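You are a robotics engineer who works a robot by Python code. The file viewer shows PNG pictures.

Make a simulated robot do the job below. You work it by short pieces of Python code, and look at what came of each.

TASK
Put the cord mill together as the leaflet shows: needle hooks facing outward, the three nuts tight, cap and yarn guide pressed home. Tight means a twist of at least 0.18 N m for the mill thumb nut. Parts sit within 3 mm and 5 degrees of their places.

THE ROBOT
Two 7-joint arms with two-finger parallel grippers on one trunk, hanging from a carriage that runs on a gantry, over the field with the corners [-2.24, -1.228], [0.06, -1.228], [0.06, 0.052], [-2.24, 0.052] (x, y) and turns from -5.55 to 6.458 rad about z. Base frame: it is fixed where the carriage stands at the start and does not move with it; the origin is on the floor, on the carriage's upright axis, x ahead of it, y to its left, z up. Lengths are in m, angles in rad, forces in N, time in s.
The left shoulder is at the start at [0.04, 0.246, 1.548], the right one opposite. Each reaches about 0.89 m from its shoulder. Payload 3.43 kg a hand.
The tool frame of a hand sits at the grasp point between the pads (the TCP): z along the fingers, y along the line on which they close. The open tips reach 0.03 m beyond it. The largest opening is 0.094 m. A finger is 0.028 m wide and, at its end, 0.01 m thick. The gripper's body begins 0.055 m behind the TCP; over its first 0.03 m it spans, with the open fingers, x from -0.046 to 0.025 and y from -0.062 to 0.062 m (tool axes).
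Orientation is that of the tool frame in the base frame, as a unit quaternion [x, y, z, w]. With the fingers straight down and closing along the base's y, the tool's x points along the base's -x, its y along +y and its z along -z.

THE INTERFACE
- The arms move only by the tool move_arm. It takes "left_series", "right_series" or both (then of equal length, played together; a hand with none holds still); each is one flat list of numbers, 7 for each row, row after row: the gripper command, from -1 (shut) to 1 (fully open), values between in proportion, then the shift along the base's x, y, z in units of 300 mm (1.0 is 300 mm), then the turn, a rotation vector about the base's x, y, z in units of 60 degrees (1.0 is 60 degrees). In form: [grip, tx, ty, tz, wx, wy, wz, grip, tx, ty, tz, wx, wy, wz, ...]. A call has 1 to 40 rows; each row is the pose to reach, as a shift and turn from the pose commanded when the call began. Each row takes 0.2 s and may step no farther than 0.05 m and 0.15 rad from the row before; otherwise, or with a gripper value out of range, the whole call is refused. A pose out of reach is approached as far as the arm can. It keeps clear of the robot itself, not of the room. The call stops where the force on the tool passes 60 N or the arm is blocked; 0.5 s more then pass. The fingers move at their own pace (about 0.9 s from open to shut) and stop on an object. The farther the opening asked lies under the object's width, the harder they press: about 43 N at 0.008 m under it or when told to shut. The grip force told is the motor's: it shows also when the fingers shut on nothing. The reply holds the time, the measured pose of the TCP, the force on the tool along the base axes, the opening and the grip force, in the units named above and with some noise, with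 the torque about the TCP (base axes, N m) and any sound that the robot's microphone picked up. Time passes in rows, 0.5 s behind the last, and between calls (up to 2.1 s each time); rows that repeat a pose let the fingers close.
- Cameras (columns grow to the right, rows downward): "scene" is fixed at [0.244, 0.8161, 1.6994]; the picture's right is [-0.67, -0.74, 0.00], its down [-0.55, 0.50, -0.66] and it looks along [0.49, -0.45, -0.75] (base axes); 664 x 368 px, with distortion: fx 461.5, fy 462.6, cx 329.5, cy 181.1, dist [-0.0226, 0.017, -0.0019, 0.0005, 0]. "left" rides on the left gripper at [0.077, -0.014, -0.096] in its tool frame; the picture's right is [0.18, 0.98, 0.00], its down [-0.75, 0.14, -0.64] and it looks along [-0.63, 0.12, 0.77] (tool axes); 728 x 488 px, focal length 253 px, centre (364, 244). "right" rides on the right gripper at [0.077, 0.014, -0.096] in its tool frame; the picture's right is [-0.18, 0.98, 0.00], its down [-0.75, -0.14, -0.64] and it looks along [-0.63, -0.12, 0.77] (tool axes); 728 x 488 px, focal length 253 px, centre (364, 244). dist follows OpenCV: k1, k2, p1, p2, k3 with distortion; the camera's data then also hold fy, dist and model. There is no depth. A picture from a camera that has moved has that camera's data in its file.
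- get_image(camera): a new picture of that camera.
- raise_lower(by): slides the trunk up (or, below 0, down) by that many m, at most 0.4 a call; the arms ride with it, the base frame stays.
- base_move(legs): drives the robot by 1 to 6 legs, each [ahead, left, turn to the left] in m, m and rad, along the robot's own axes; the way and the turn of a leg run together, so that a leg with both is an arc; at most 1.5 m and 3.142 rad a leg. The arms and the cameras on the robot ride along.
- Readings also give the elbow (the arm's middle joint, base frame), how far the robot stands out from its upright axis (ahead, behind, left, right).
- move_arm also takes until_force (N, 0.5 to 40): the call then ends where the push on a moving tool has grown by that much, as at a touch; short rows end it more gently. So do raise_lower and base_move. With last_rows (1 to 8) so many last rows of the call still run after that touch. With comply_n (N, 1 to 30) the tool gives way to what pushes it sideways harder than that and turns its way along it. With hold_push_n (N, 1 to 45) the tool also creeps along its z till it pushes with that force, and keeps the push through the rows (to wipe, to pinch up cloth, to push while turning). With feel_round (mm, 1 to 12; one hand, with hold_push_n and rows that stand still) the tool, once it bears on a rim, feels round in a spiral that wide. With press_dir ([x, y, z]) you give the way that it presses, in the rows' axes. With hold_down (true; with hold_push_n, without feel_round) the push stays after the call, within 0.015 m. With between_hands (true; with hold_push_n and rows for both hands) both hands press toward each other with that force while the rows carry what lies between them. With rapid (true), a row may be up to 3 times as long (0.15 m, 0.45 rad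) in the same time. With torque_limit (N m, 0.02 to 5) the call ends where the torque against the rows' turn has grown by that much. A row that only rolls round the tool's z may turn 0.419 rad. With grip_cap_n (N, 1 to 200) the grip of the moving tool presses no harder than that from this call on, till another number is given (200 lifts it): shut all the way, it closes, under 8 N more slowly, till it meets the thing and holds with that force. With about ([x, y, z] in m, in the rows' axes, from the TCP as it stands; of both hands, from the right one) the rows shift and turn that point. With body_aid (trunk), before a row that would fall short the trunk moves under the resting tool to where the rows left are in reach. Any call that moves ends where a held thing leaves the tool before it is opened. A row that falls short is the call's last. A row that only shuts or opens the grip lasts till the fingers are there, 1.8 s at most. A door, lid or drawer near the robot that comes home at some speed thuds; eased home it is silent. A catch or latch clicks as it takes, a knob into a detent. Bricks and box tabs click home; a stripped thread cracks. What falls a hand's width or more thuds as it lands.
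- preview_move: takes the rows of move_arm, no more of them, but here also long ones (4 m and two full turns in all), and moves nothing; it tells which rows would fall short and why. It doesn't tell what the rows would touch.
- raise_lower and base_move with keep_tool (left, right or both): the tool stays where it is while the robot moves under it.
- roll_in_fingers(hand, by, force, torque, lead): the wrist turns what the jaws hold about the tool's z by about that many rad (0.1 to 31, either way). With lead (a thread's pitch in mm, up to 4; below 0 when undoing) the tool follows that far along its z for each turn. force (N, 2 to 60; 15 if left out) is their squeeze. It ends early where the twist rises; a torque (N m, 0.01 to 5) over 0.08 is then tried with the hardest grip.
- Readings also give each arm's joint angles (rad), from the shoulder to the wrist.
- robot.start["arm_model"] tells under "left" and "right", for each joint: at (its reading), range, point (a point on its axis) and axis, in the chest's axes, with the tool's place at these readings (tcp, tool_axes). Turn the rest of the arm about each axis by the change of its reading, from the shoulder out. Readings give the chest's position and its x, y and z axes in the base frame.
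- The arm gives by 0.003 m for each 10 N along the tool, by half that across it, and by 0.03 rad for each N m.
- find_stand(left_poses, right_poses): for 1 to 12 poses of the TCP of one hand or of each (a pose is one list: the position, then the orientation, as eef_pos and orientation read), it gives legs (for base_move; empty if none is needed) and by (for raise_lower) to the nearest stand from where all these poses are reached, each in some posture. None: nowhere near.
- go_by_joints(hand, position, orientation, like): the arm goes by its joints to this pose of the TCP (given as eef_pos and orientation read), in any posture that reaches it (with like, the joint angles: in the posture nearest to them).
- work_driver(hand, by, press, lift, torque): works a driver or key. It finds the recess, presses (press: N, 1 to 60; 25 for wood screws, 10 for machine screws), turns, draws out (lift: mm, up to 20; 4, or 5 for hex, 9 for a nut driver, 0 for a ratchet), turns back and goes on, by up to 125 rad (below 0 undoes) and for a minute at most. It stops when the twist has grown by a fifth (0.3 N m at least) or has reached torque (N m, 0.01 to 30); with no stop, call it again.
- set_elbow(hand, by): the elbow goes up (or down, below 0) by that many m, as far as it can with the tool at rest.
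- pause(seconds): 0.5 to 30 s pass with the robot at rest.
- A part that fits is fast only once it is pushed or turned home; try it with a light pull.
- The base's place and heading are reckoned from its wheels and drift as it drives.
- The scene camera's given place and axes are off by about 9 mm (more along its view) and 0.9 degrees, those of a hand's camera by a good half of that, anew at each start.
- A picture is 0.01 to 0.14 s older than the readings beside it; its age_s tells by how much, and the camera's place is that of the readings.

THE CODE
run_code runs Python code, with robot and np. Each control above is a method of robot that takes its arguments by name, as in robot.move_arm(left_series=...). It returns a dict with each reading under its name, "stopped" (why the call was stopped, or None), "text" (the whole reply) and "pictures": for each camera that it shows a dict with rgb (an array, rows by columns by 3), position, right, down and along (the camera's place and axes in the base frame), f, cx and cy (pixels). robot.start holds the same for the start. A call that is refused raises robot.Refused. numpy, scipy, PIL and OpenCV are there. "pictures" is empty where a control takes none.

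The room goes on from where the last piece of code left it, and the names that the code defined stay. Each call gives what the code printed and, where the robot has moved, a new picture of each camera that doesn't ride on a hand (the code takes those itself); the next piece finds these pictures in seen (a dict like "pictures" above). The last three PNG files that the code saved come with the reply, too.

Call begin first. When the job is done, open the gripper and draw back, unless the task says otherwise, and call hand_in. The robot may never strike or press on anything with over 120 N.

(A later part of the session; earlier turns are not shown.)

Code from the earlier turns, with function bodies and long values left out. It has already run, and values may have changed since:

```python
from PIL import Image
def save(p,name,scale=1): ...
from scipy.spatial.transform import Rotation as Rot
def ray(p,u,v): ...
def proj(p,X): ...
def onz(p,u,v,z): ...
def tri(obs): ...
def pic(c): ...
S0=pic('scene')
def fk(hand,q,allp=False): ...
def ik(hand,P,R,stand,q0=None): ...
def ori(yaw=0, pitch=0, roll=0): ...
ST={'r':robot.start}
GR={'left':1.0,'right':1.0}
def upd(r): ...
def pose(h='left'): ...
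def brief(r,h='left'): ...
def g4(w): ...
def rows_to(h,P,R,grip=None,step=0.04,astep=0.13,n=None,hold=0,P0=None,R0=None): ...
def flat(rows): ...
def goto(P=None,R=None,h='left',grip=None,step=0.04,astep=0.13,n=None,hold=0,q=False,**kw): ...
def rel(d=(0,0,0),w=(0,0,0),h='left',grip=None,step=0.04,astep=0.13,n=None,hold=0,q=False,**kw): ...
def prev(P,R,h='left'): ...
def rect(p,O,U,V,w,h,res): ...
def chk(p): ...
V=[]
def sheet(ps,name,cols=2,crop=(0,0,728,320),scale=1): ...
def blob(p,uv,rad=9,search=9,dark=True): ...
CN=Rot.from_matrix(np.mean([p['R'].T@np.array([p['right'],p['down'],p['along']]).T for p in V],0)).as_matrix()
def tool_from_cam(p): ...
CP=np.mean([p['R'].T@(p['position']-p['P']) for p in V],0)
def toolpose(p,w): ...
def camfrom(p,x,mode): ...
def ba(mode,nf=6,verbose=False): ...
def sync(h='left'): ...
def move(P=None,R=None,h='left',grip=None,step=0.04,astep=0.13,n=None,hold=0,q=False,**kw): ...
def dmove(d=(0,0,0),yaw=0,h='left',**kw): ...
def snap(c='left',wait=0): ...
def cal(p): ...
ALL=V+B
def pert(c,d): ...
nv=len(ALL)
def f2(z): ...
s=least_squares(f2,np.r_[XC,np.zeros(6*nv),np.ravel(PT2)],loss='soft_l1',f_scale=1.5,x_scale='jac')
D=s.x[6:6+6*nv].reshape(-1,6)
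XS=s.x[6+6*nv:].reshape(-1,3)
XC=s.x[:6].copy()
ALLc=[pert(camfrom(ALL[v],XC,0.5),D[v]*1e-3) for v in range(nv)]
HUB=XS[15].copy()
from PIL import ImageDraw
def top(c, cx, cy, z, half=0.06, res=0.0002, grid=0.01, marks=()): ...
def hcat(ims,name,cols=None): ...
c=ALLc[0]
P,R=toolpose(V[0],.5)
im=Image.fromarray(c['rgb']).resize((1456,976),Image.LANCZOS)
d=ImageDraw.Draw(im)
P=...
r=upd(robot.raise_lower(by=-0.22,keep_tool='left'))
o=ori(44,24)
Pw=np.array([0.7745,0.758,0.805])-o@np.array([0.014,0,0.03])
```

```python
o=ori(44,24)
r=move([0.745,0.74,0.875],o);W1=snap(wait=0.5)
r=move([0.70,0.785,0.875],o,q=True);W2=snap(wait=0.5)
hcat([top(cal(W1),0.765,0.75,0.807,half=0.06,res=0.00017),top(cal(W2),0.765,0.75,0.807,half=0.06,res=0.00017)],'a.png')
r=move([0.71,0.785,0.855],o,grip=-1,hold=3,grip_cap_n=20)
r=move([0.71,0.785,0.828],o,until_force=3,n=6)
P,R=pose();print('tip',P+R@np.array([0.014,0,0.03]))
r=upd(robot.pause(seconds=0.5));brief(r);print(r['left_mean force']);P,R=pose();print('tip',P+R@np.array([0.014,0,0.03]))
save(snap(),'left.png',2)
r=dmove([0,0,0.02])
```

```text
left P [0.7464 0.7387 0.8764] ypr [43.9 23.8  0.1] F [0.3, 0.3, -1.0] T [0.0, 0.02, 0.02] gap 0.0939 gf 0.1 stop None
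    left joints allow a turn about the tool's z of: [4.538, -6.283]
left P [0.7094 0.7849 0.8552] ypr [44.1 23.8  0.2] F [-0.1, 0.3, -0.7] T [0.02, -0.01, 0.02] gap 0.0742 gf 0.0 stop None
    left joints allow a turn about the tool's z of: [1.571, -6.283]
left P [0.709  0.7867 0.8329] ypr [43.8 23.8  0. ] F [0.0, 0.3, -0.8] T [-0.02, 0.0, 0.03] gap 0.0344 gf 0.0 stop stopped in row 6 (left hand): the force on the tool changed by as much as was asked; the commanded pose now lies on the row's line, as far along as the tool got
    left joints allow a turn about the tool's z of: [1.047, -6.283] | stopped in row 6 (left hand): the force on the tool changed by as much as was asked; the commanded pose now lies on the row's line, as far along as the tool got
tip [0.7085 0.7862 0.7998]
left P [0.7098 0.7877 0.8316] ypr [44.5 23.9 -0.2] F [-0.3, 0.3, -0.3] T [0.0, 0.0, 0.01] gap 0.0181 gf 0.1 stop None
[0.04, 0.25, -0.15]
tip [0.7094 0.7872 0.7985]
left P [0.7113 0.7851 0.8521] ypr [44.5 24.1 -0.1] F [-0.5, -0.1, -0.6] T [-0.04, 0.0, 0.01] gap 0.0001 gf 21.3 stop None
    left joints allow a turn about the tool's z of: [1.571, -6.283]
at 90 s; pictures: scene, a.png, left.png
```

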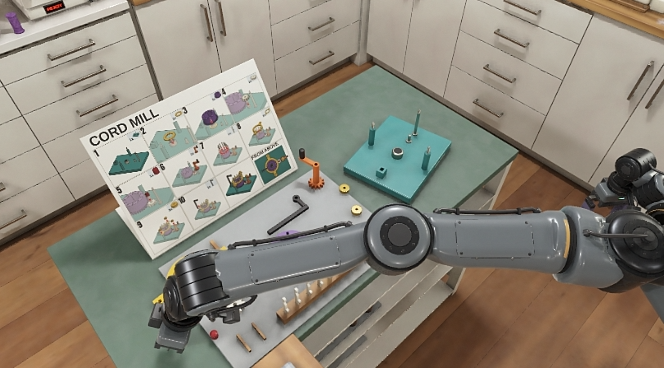

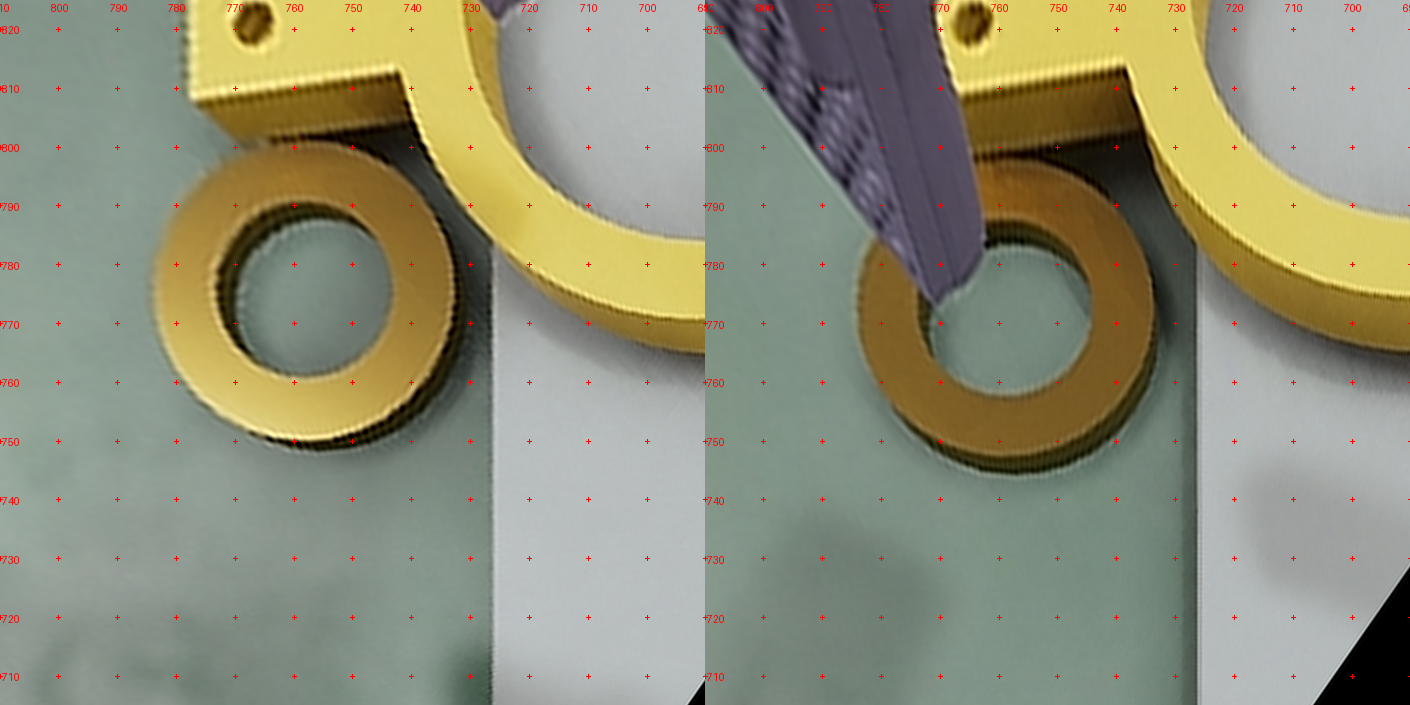

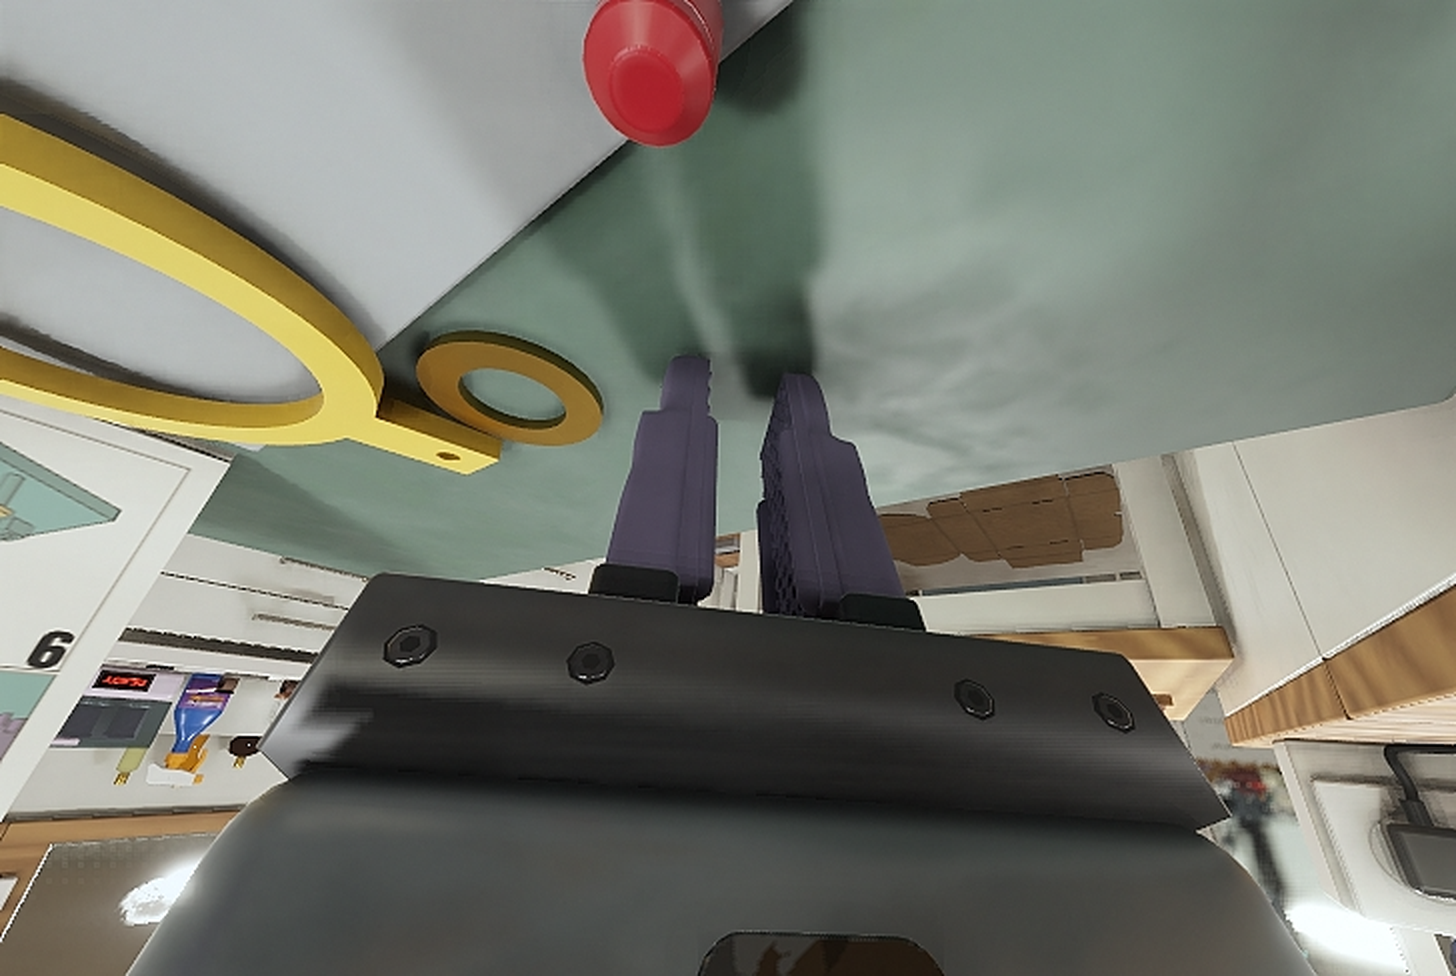

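```python
def tip(x=0.014):
    P,R=pose();return P+R@np.array([x,0,0.03])
def mf(h='left',t=0.5):
    r=upd(robot.pause(seconds=t));return np.array(r[h+'_mean force'])
r=move([0.71,0.785,0.842],o,q=True)
r=move([0.71,0.785,0.826],o,until_force=4,n=10,q=True);print(tip(),mf(),tip())
r=dmove([0,0,0.025],q=True)
print(tri([(cal(W1),*proj(cal(W1),[0.776,0.7583,0.807])),(cal(W2),*proj(cal(W2),[0.773,0.7585,0.807])),(ALLc[1],815/2,504/2),(ALLc[2],766/2,361/2),(ALLc[7],658,766-640),(ALLc[9],595,1187-960)]))
def attip(T,R,x=0.014): return np.array(T)-R@np.array([x,0,0.03])
r=move(attip([0.774,0.757,0.825],o),o)
W3=snap(wait=0.5);save(W3,'left.png',2)
```

```text
left P [0.7113 0.7832 0.8334] ypr [44.5 24.1 -0.1] F [0.6, 0.0, -0.3] T [0.0, -0.01, -0.02] gap 0.0001 gf 21.1 stop stopped in row 8 (left hand): the force on the tool changed by as much as was asked; the commanded pose now lies on the row's line, as far along as the tool got
    left joints allow a turn about the tool's z of: [1.571, -6.283] | stopped in row 8 (left hand): the force on the tool changed by as much as was asked; the commanded pose now lies on the row's line, as far along as the tool got
[0.711  0.7828 0.8003] [-0.31  0.22  0.55] [0.7091 0.7834 0.8002]
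(array([0.775 , 0.759 , 0.8066]), [0.0012, 0.0011, 0.0001, 0.0004, 0.0001, 0.0009])
left P [0.7714 0.7584 0.8598] ypr [43.7 23.9  0.5] F [0.5, -0.1, -0.1] T [0.0, -0.05, -0.03] gap 0.0001 gf 21.0 stop None
    left joints allow a turn about the tool's z of: [0.698, -6.283]
at 96 s; pictures: scene, left.png
```

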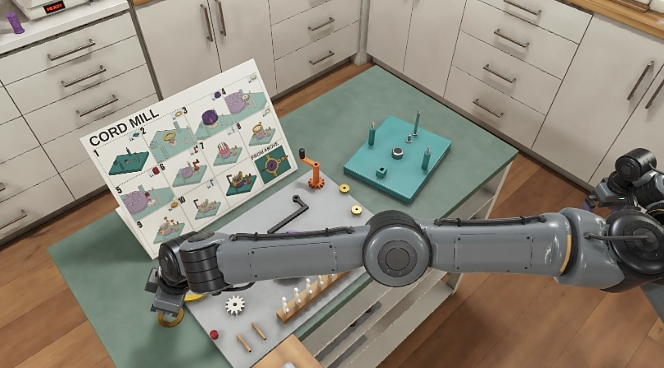

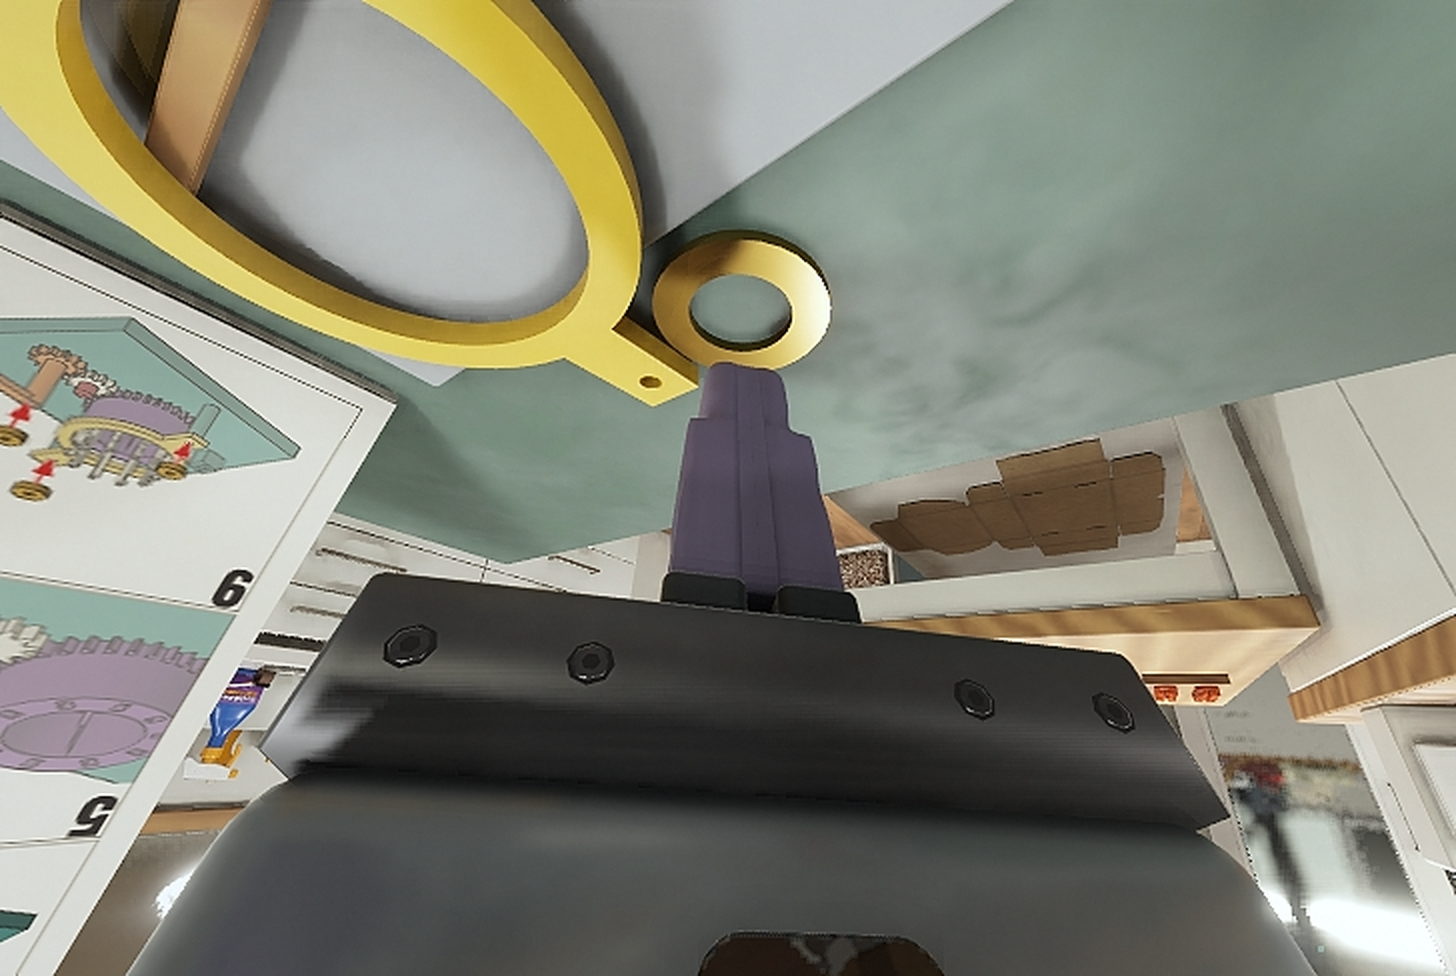

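```python
r=move(attip([0.7725,0.7565,0.812],o),o,q=True)
r=move(attip([0.7725,0.7565,0.797],o),o,until_force=3,n=10,q=True);print(tip())
save(snap(),'a.png',2)
T=tip()
if T[2]<0.803:
    r=dmove([0,0,0.0008],q=True)
    r=dmove([-0.03,0.006,0],step=0.005,until_force=8);print(tip())
    save(snap(),'b.png',2)
```

```text
left P [0.7717 0.7581 0.8329] ypr [43.6 24.   0.5] F [0.2, -1.4, 0.5] T [0.03, -0.01, 0.01] gap 0.0001 gf 21.5 stop stopped in row 10 (left hand): the force on the tool changed by as much as was asked; the commanded pose now lies on the row's line, as far along as the tool got
    left joints allow a turn about the tool's z of: [0.698, -6.283] | stopped in row 10 (left hand): the force on the tool changed by as much as was asked; the commanded pose now lies on the row's line, as far along as the tool got
[0.7711 0.7579 0.7998]
left P [0.743  0.763  0.8336] ypr [43.6 24.2  0.4] F [0.5, 0.9, -0.4] T [0.01, 0.0, 0.0] gap 0.0001 gf 21.5 stop None
    left joints allow a turn about the tool's z of: [1.047, -6.283]
[0.7425 0.7628 0.8005]
at 101 s; pictures: scene, a.png, b.png
```

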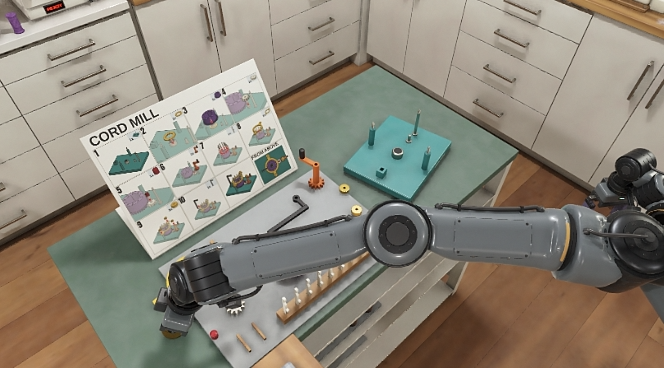

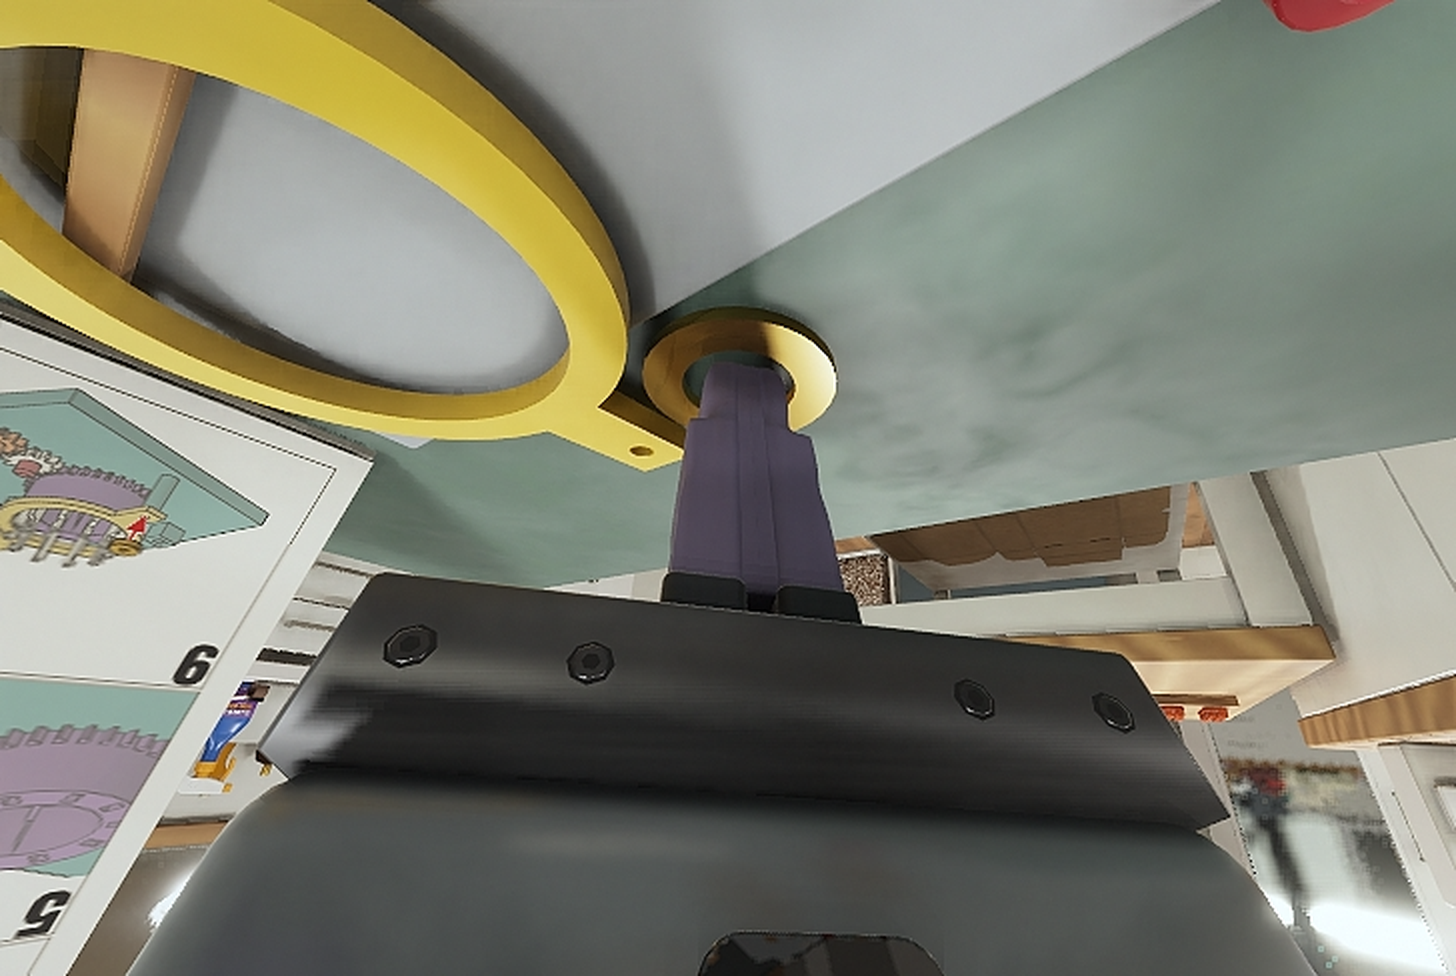

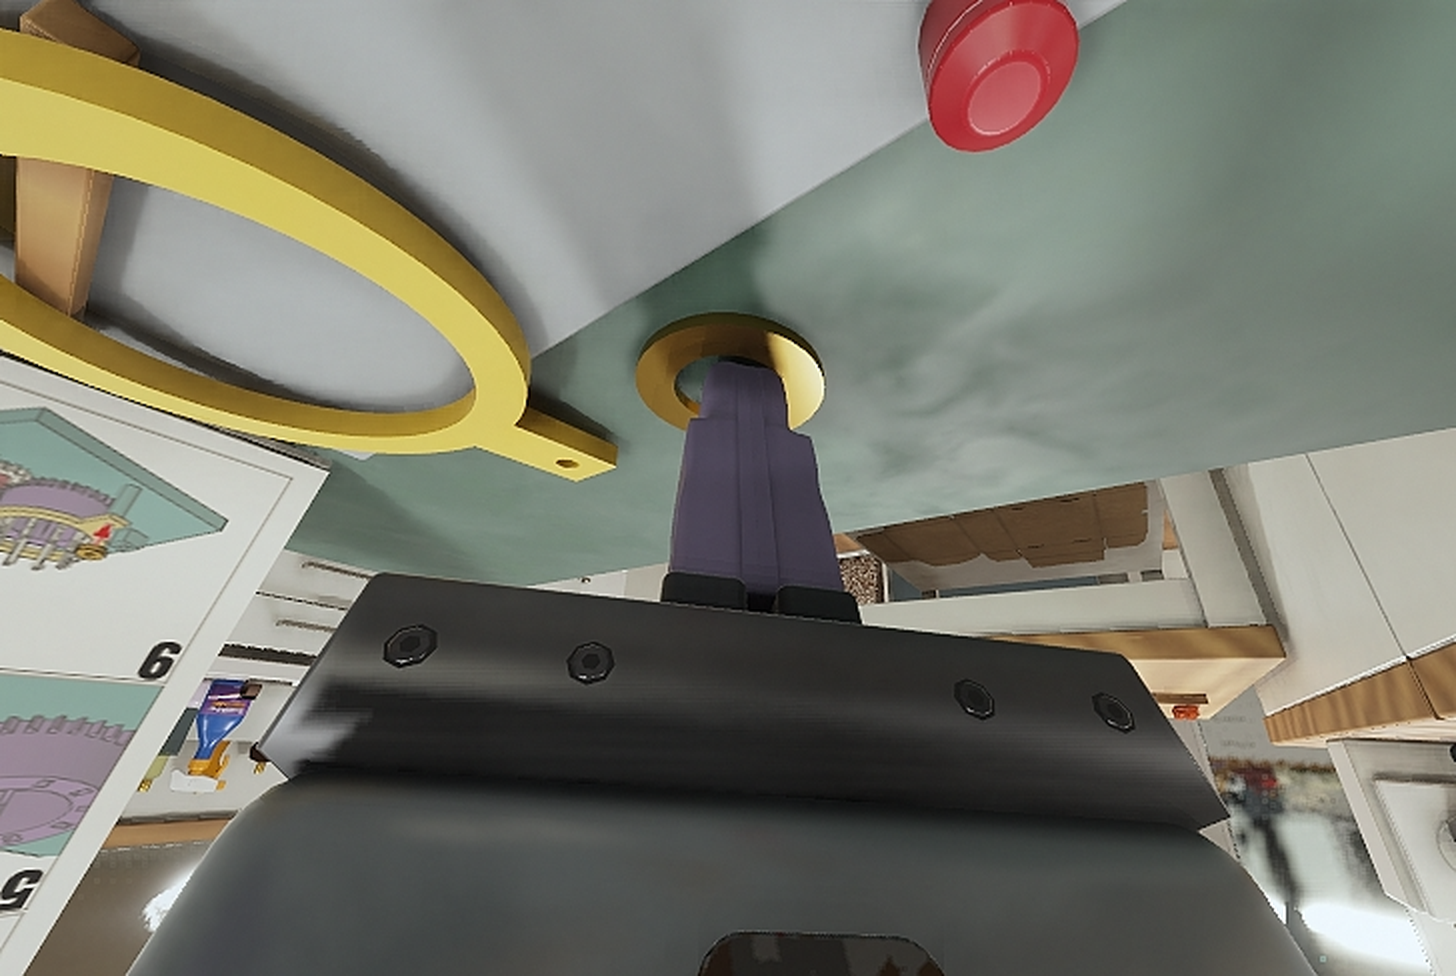

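```python
r=dmove([-0.07,0.011,0],step=0.005,until_force=8);print(tip())
r=dmove([0,0,0.03],q=True)
o=ori(50,13)
prev([0.672,0.765,0.832],o)
r=move([0.672,0.765,0.855],o,grip=g4(0.068),hold=3,grip_cap_n=200)
W4=snap(wait=1);save(W4,'left.png',2);print(W4['gap'])
top(cal(W4),0.68,0.77,0.806,half=0.06,res=0.00017).save('a.png')
```

```text
left P [0.6737 0.7733 0.8351] ypr [43.6 24.2  0.4] F [0.1, 0.2, -0.3] T [0.01, -0.01, 0.0] gap 0.0001 gf 21.2 stop None
    left joints allow a turn about the tool's z of: [4.538, -6.109]
[0.6732 0.7731 0.802 ]
every row is in reach
left P [0.6722 0.7624 0.8549] ypr [50.4 12.8  0.1] F [-0.5, -0.4, -0.1] T [-0.04, 0.0, 0.01] gap 0.0675 gf 0.0 stop None
    left joints allow a turn about the tool's z of: [1.047, -6.109]
0.0675
at 107 s; pictures: scene, left.png, a.png
```

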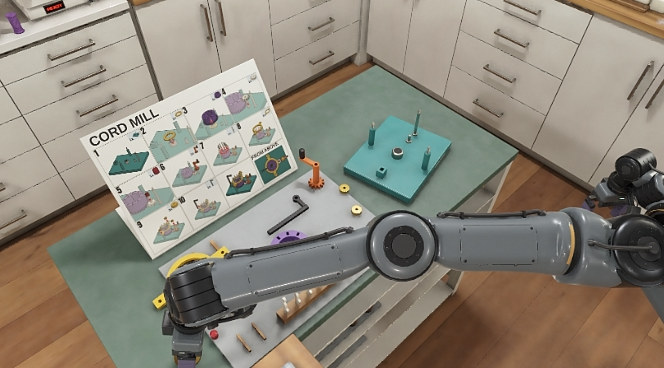

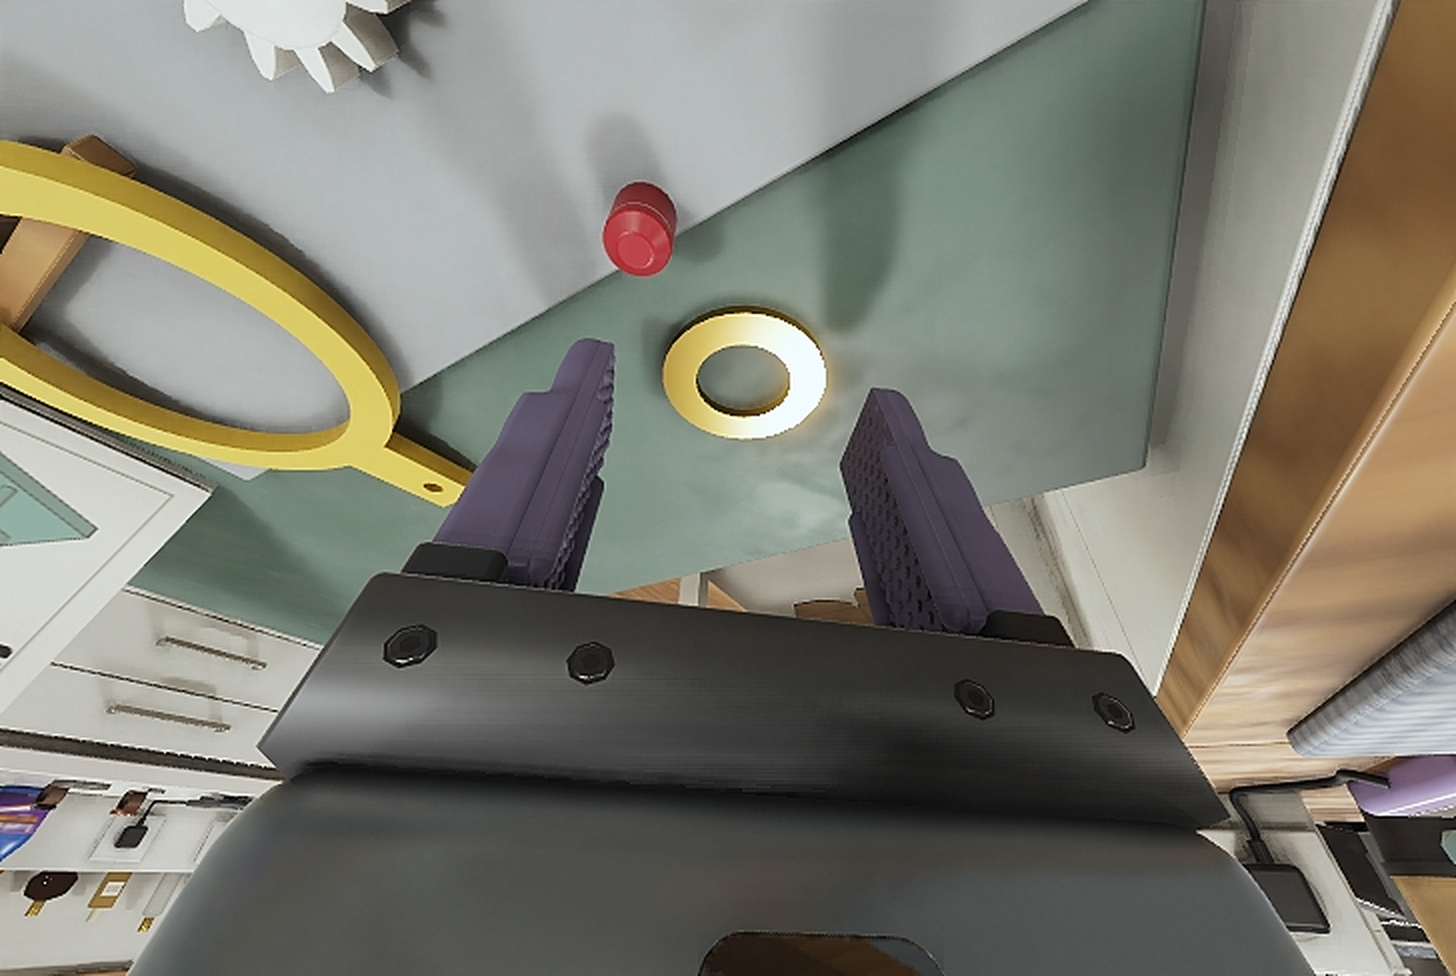

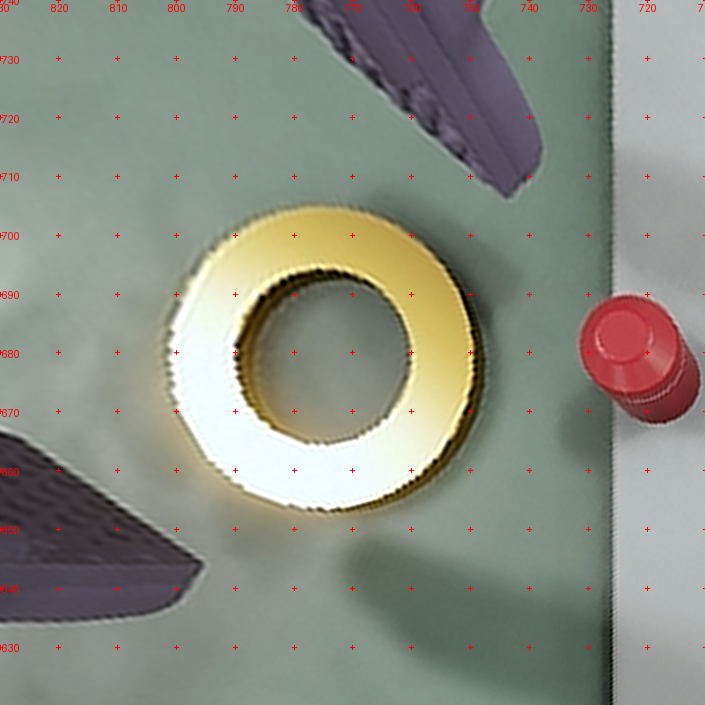

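```python
def grip(w=None,cap=None,h='left',q=False,hold=0):
    g=-1 if w is None else g4(w);GR[h]=g
    kw={} if cap is None else {'grip_cap_n':cap}
    r=upd(robot.move_arm(**{h+'_series':flat([[g,0,0,0,0,0,0]]*(1+hold))},**kw))
    if not q or r['stopped']: brief(r,h)
    return r
def u2(a): return np.array([np.cos(np.radians(a)),np.sin(np.radians(a)),0])
C=np.array([0.6797,0.7763,0])-0.004*u2(50)
r=move(attip(C+[0,0,0.811],o),o,q=True);print(tip(),C)
r=move(attip(C+[0,0,0.796],o),o,until_force=3,n=10,q=True);print(tip())
r=dmove([0,0,0.0004],q=True)
r=grip(None,cap=30);print(mf())
save(snap(),'a.png',2)
r=dmove([0,0,0.03],step=0.01);W5=snap(wait=0.5);save(W5,'b.png',2)
```

```text
[0.6782 0.7724 0.8088] [0.6771 0.7732 0.    ]
left P [0.6821 0.7772 0.832 ] ypr [50.1 13.1  0.1] F [-0.3, -0.2, 0.0] T [-0.02, 0.01, -0.02] gap 0.0675 gf 0.2 stop stopped in row 9 (left hand): the force on the tool changed by as much as was asked; the commanded pose now lies on the row's line, as far along as the tool got
    left joints allow a turn about the tool's z of: [0.698, -6.283] | stopped in row 9 (left hand): the force on the tool changed by as much as was asked; the commanded pose now lies on the row's line, as far along as the tool got
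[0.6777 0.772  0.7996]
left P [0.6821 0.7774 0.8331] ypr [50.1 13.1  0.1] F [-1.0, 0.0, -0.5] T [0.01, 0.03, 0.0] gap 0.0493 gf 28.8 stop None
    left joints allow a turn about the tool's z of: [0.698, -6.283]
[-0.08 -0.01 -0.04]
left P [0.6832 0.7766 0.862 ] ypr [50.4 13.1  0.1] F [-0.1, -0.4, -0.7] T [0.0, 0.03, 0.0] gap 0.0493 gf 29.2 stop None
    left joints allow a turn about the tool's z of: [0.873, -6.283]
at 114 s; pictures: scene, a.png, b.png
```

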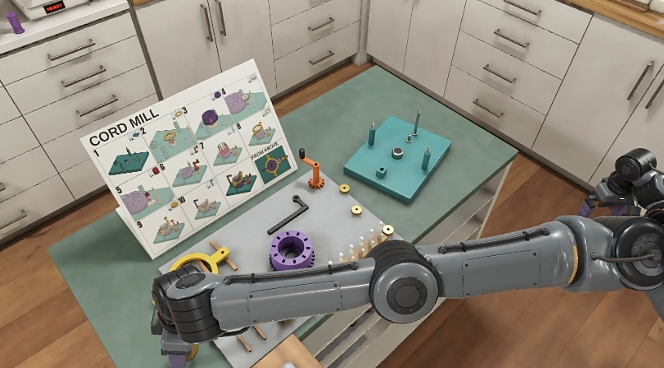

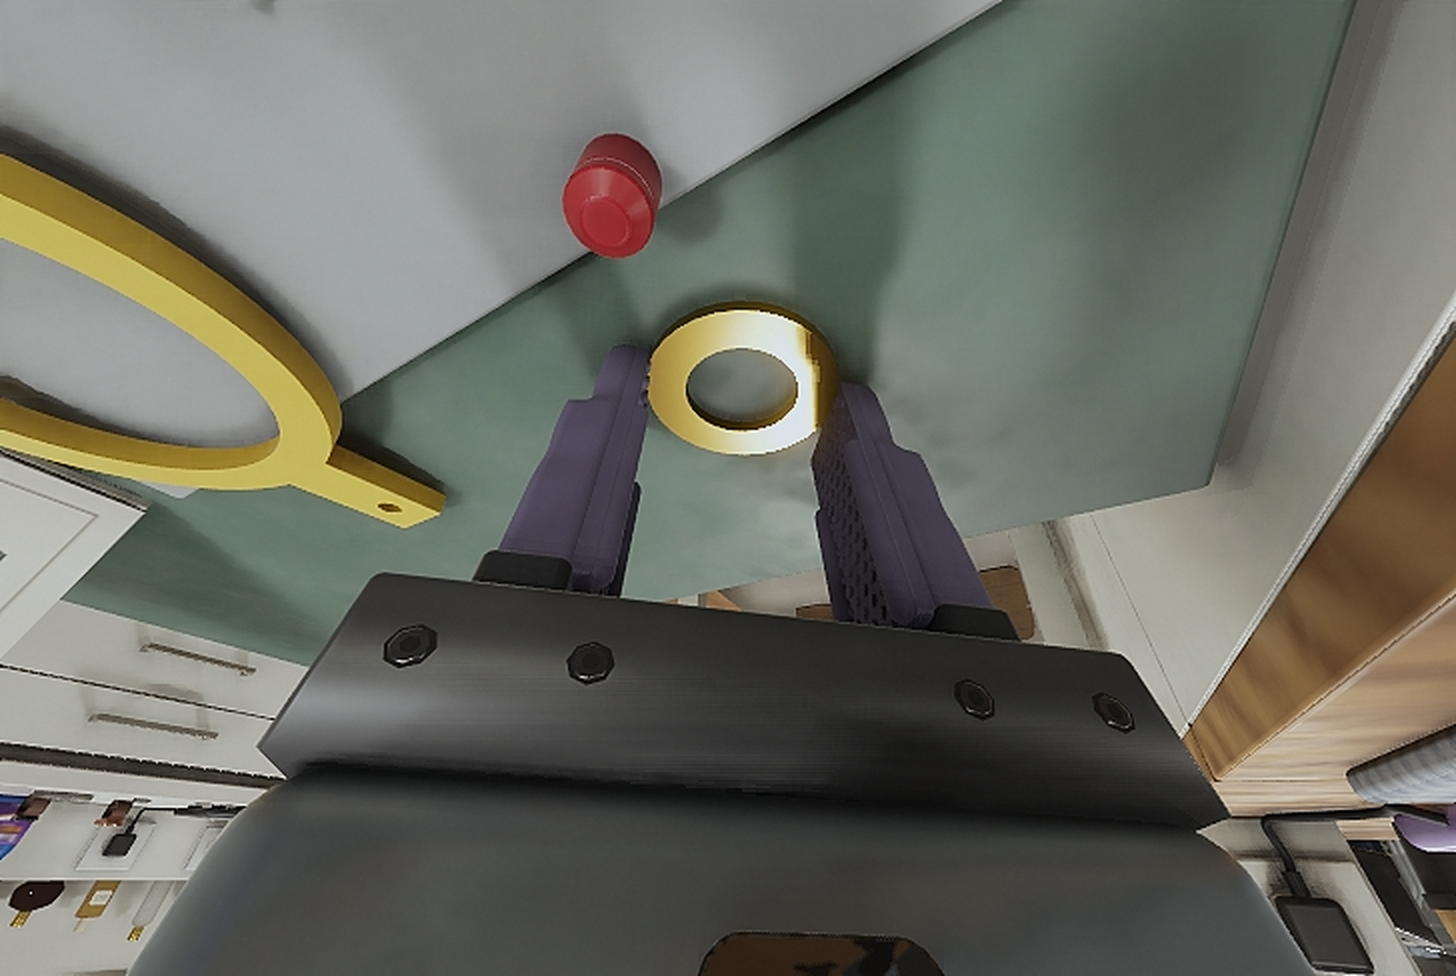

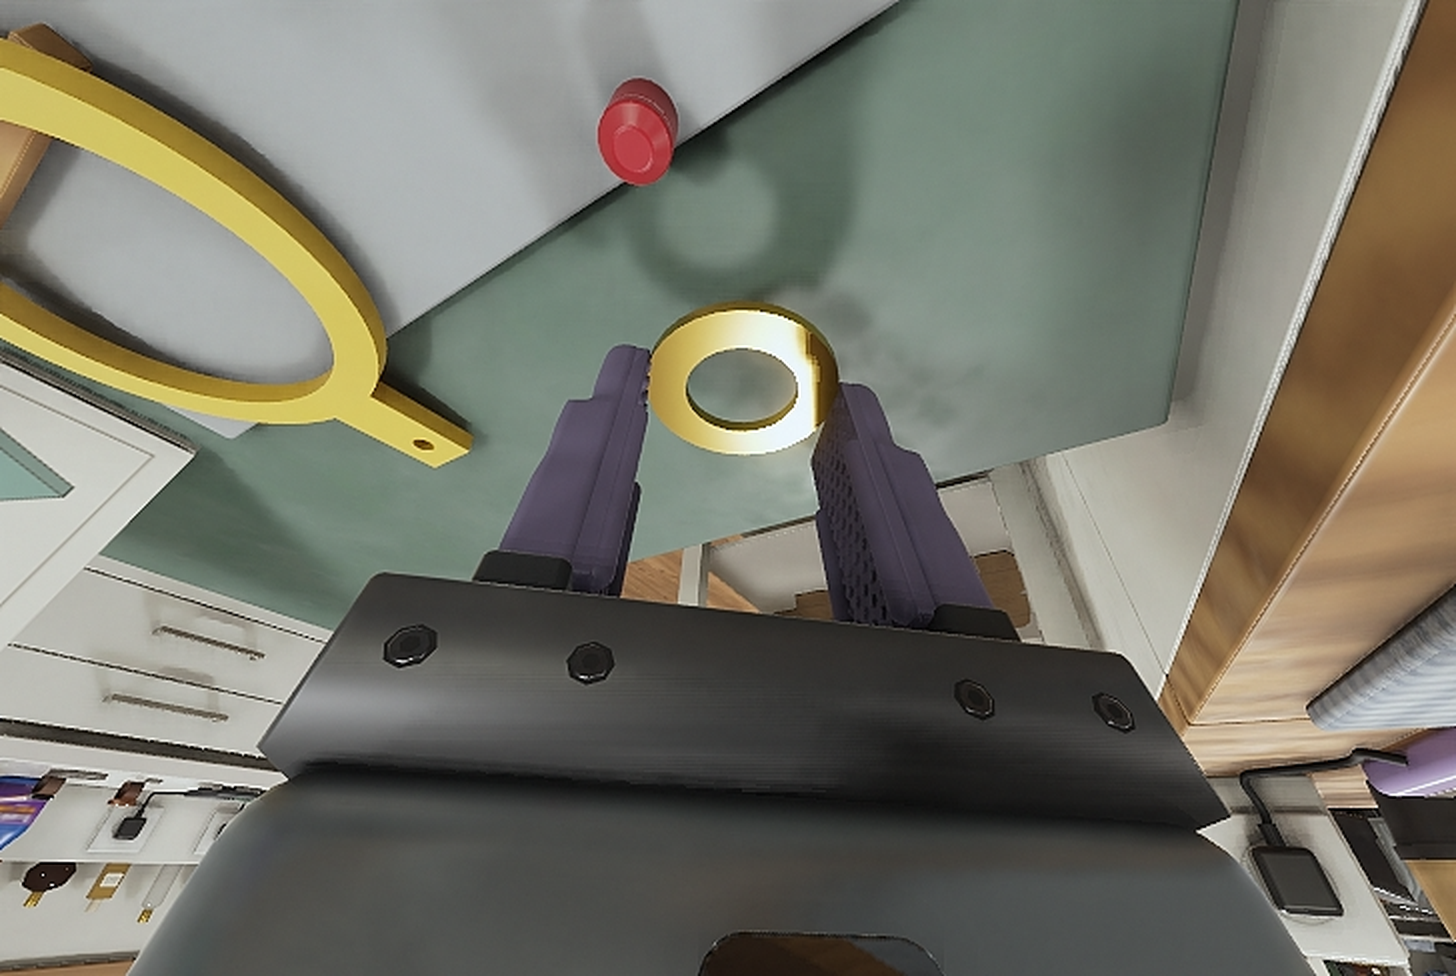

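```python
def tp(p): return toolpose(p,0.5)
def incam(p):
    # camera in the tool frame
    q=dict(p);C=CN@Rot.from_rotvec(XC[3:6]).as_matrix();q['position']=CP+XC[:3];q['right'],q['down'],q['along']=C.T;return q
def toolview(p,R,ctr,half=0.04,res=0.0001,marks=(),grid=0.005):
    # top view in a frame at the TCP with base-parallel axes (R = hand orientation)
    q=incam(p)
    for k in ['position','right','down','along']: q[k]=R@q[k]
    return top(q,ctr[0],ctr[1],ctr[2],half,res,grid,marks)
Rw=ori(0,13)
print(Rw@np.array([0.014,0,0.03]))
toolview(W5,Rw,[-0.003,0,-0.0286],half=0.035,marks=[(-0.003,0,0.0257),(-0.003,0,0.015)]).save('a.png')
r=move([0.68,0.70,0.97],None,q=True)
prev([0.76,0.10,0.96],ori(-31.5,13))
```

```text
[-0.0069  0.     -0.0324]
every row is in reach
at 116 s; pictures: scene, a.png
```

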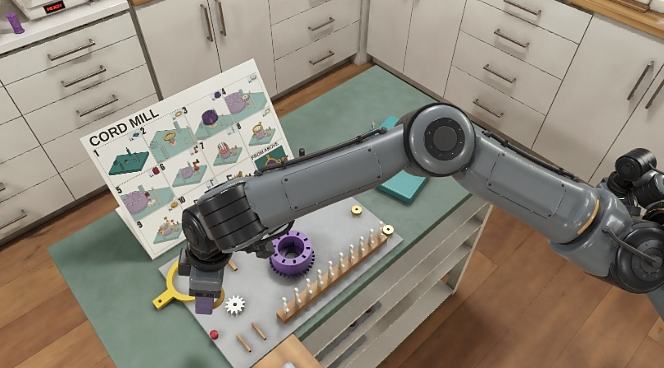

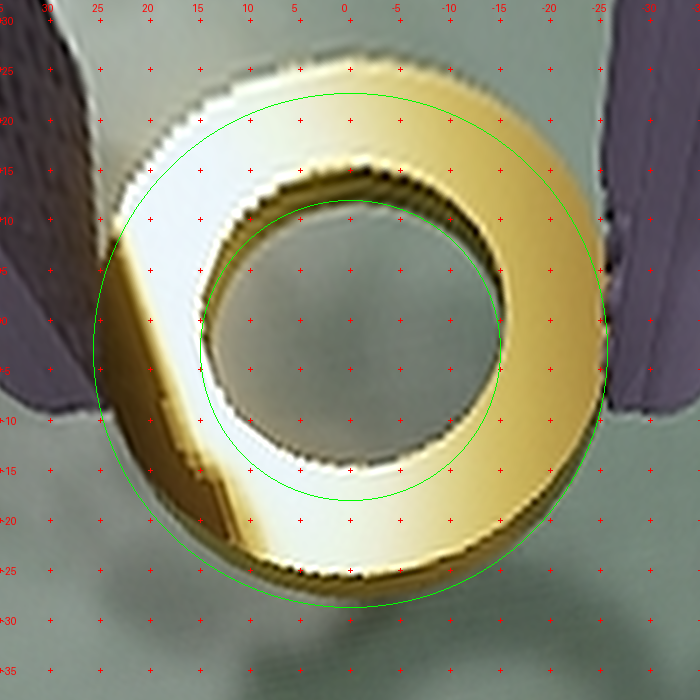

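```python
o=ori(-31.5,13)
r=move([0.76,0.10,0.96],o,step=0.03);print(r['left_joint angles'],r['left_elbow'])
r=move([HUB[0],HUB[1],0.895],o,step=0.02)
H1=snap(wait=0.5);save(H1,'left.png',2)
P,R=tp(H1);print(P)
top(cal(H1),HUB[0],HUB[1],HUB[2],half=0.035,res=0.0001,grid=0.005,marks=[(HUB[0],HUB[1],0.014)]).save('a.png')
hcat([top(ALLc[i],HUB[0],HUB[1],HUB[2],half=0.025,res=0.000125,grid=0.005,marks=[(HUB[0],HUB[1],0.014)]) for i in (10,12,13,15,17,19)],'b.png',3)
```

```text
left P [0.7596 0.1001 0.9617] ypr [-31.5  13.   -0.1] F [-0.5, -0.2, -0.5] T [0.0, -0.04, -0.02] gap 0.0493 gf 28.8 stop None
    left joints allow a turn about the tool's z of: [0.175, -6.109]
[2.082, -0.246, 1.955, 1.593, 1.241, 0.271, -2.859] [0.4463, 0.0126, 1.2647]
left P [0.7637 0.0901 0.8951] ypr [-31.5  13.   -0. ] F [-0.2, 0.1, -0.4] T [0.0, 0.0, 0.01] gap 0.0493 gf 28.4 stop None
    left joints allow a turn about the tool's z of: [0.175, -6.109]
[0.7634 0.0905 0.895 ]
at 122 s; pictures: scene, left.png, a.png, b.png
```

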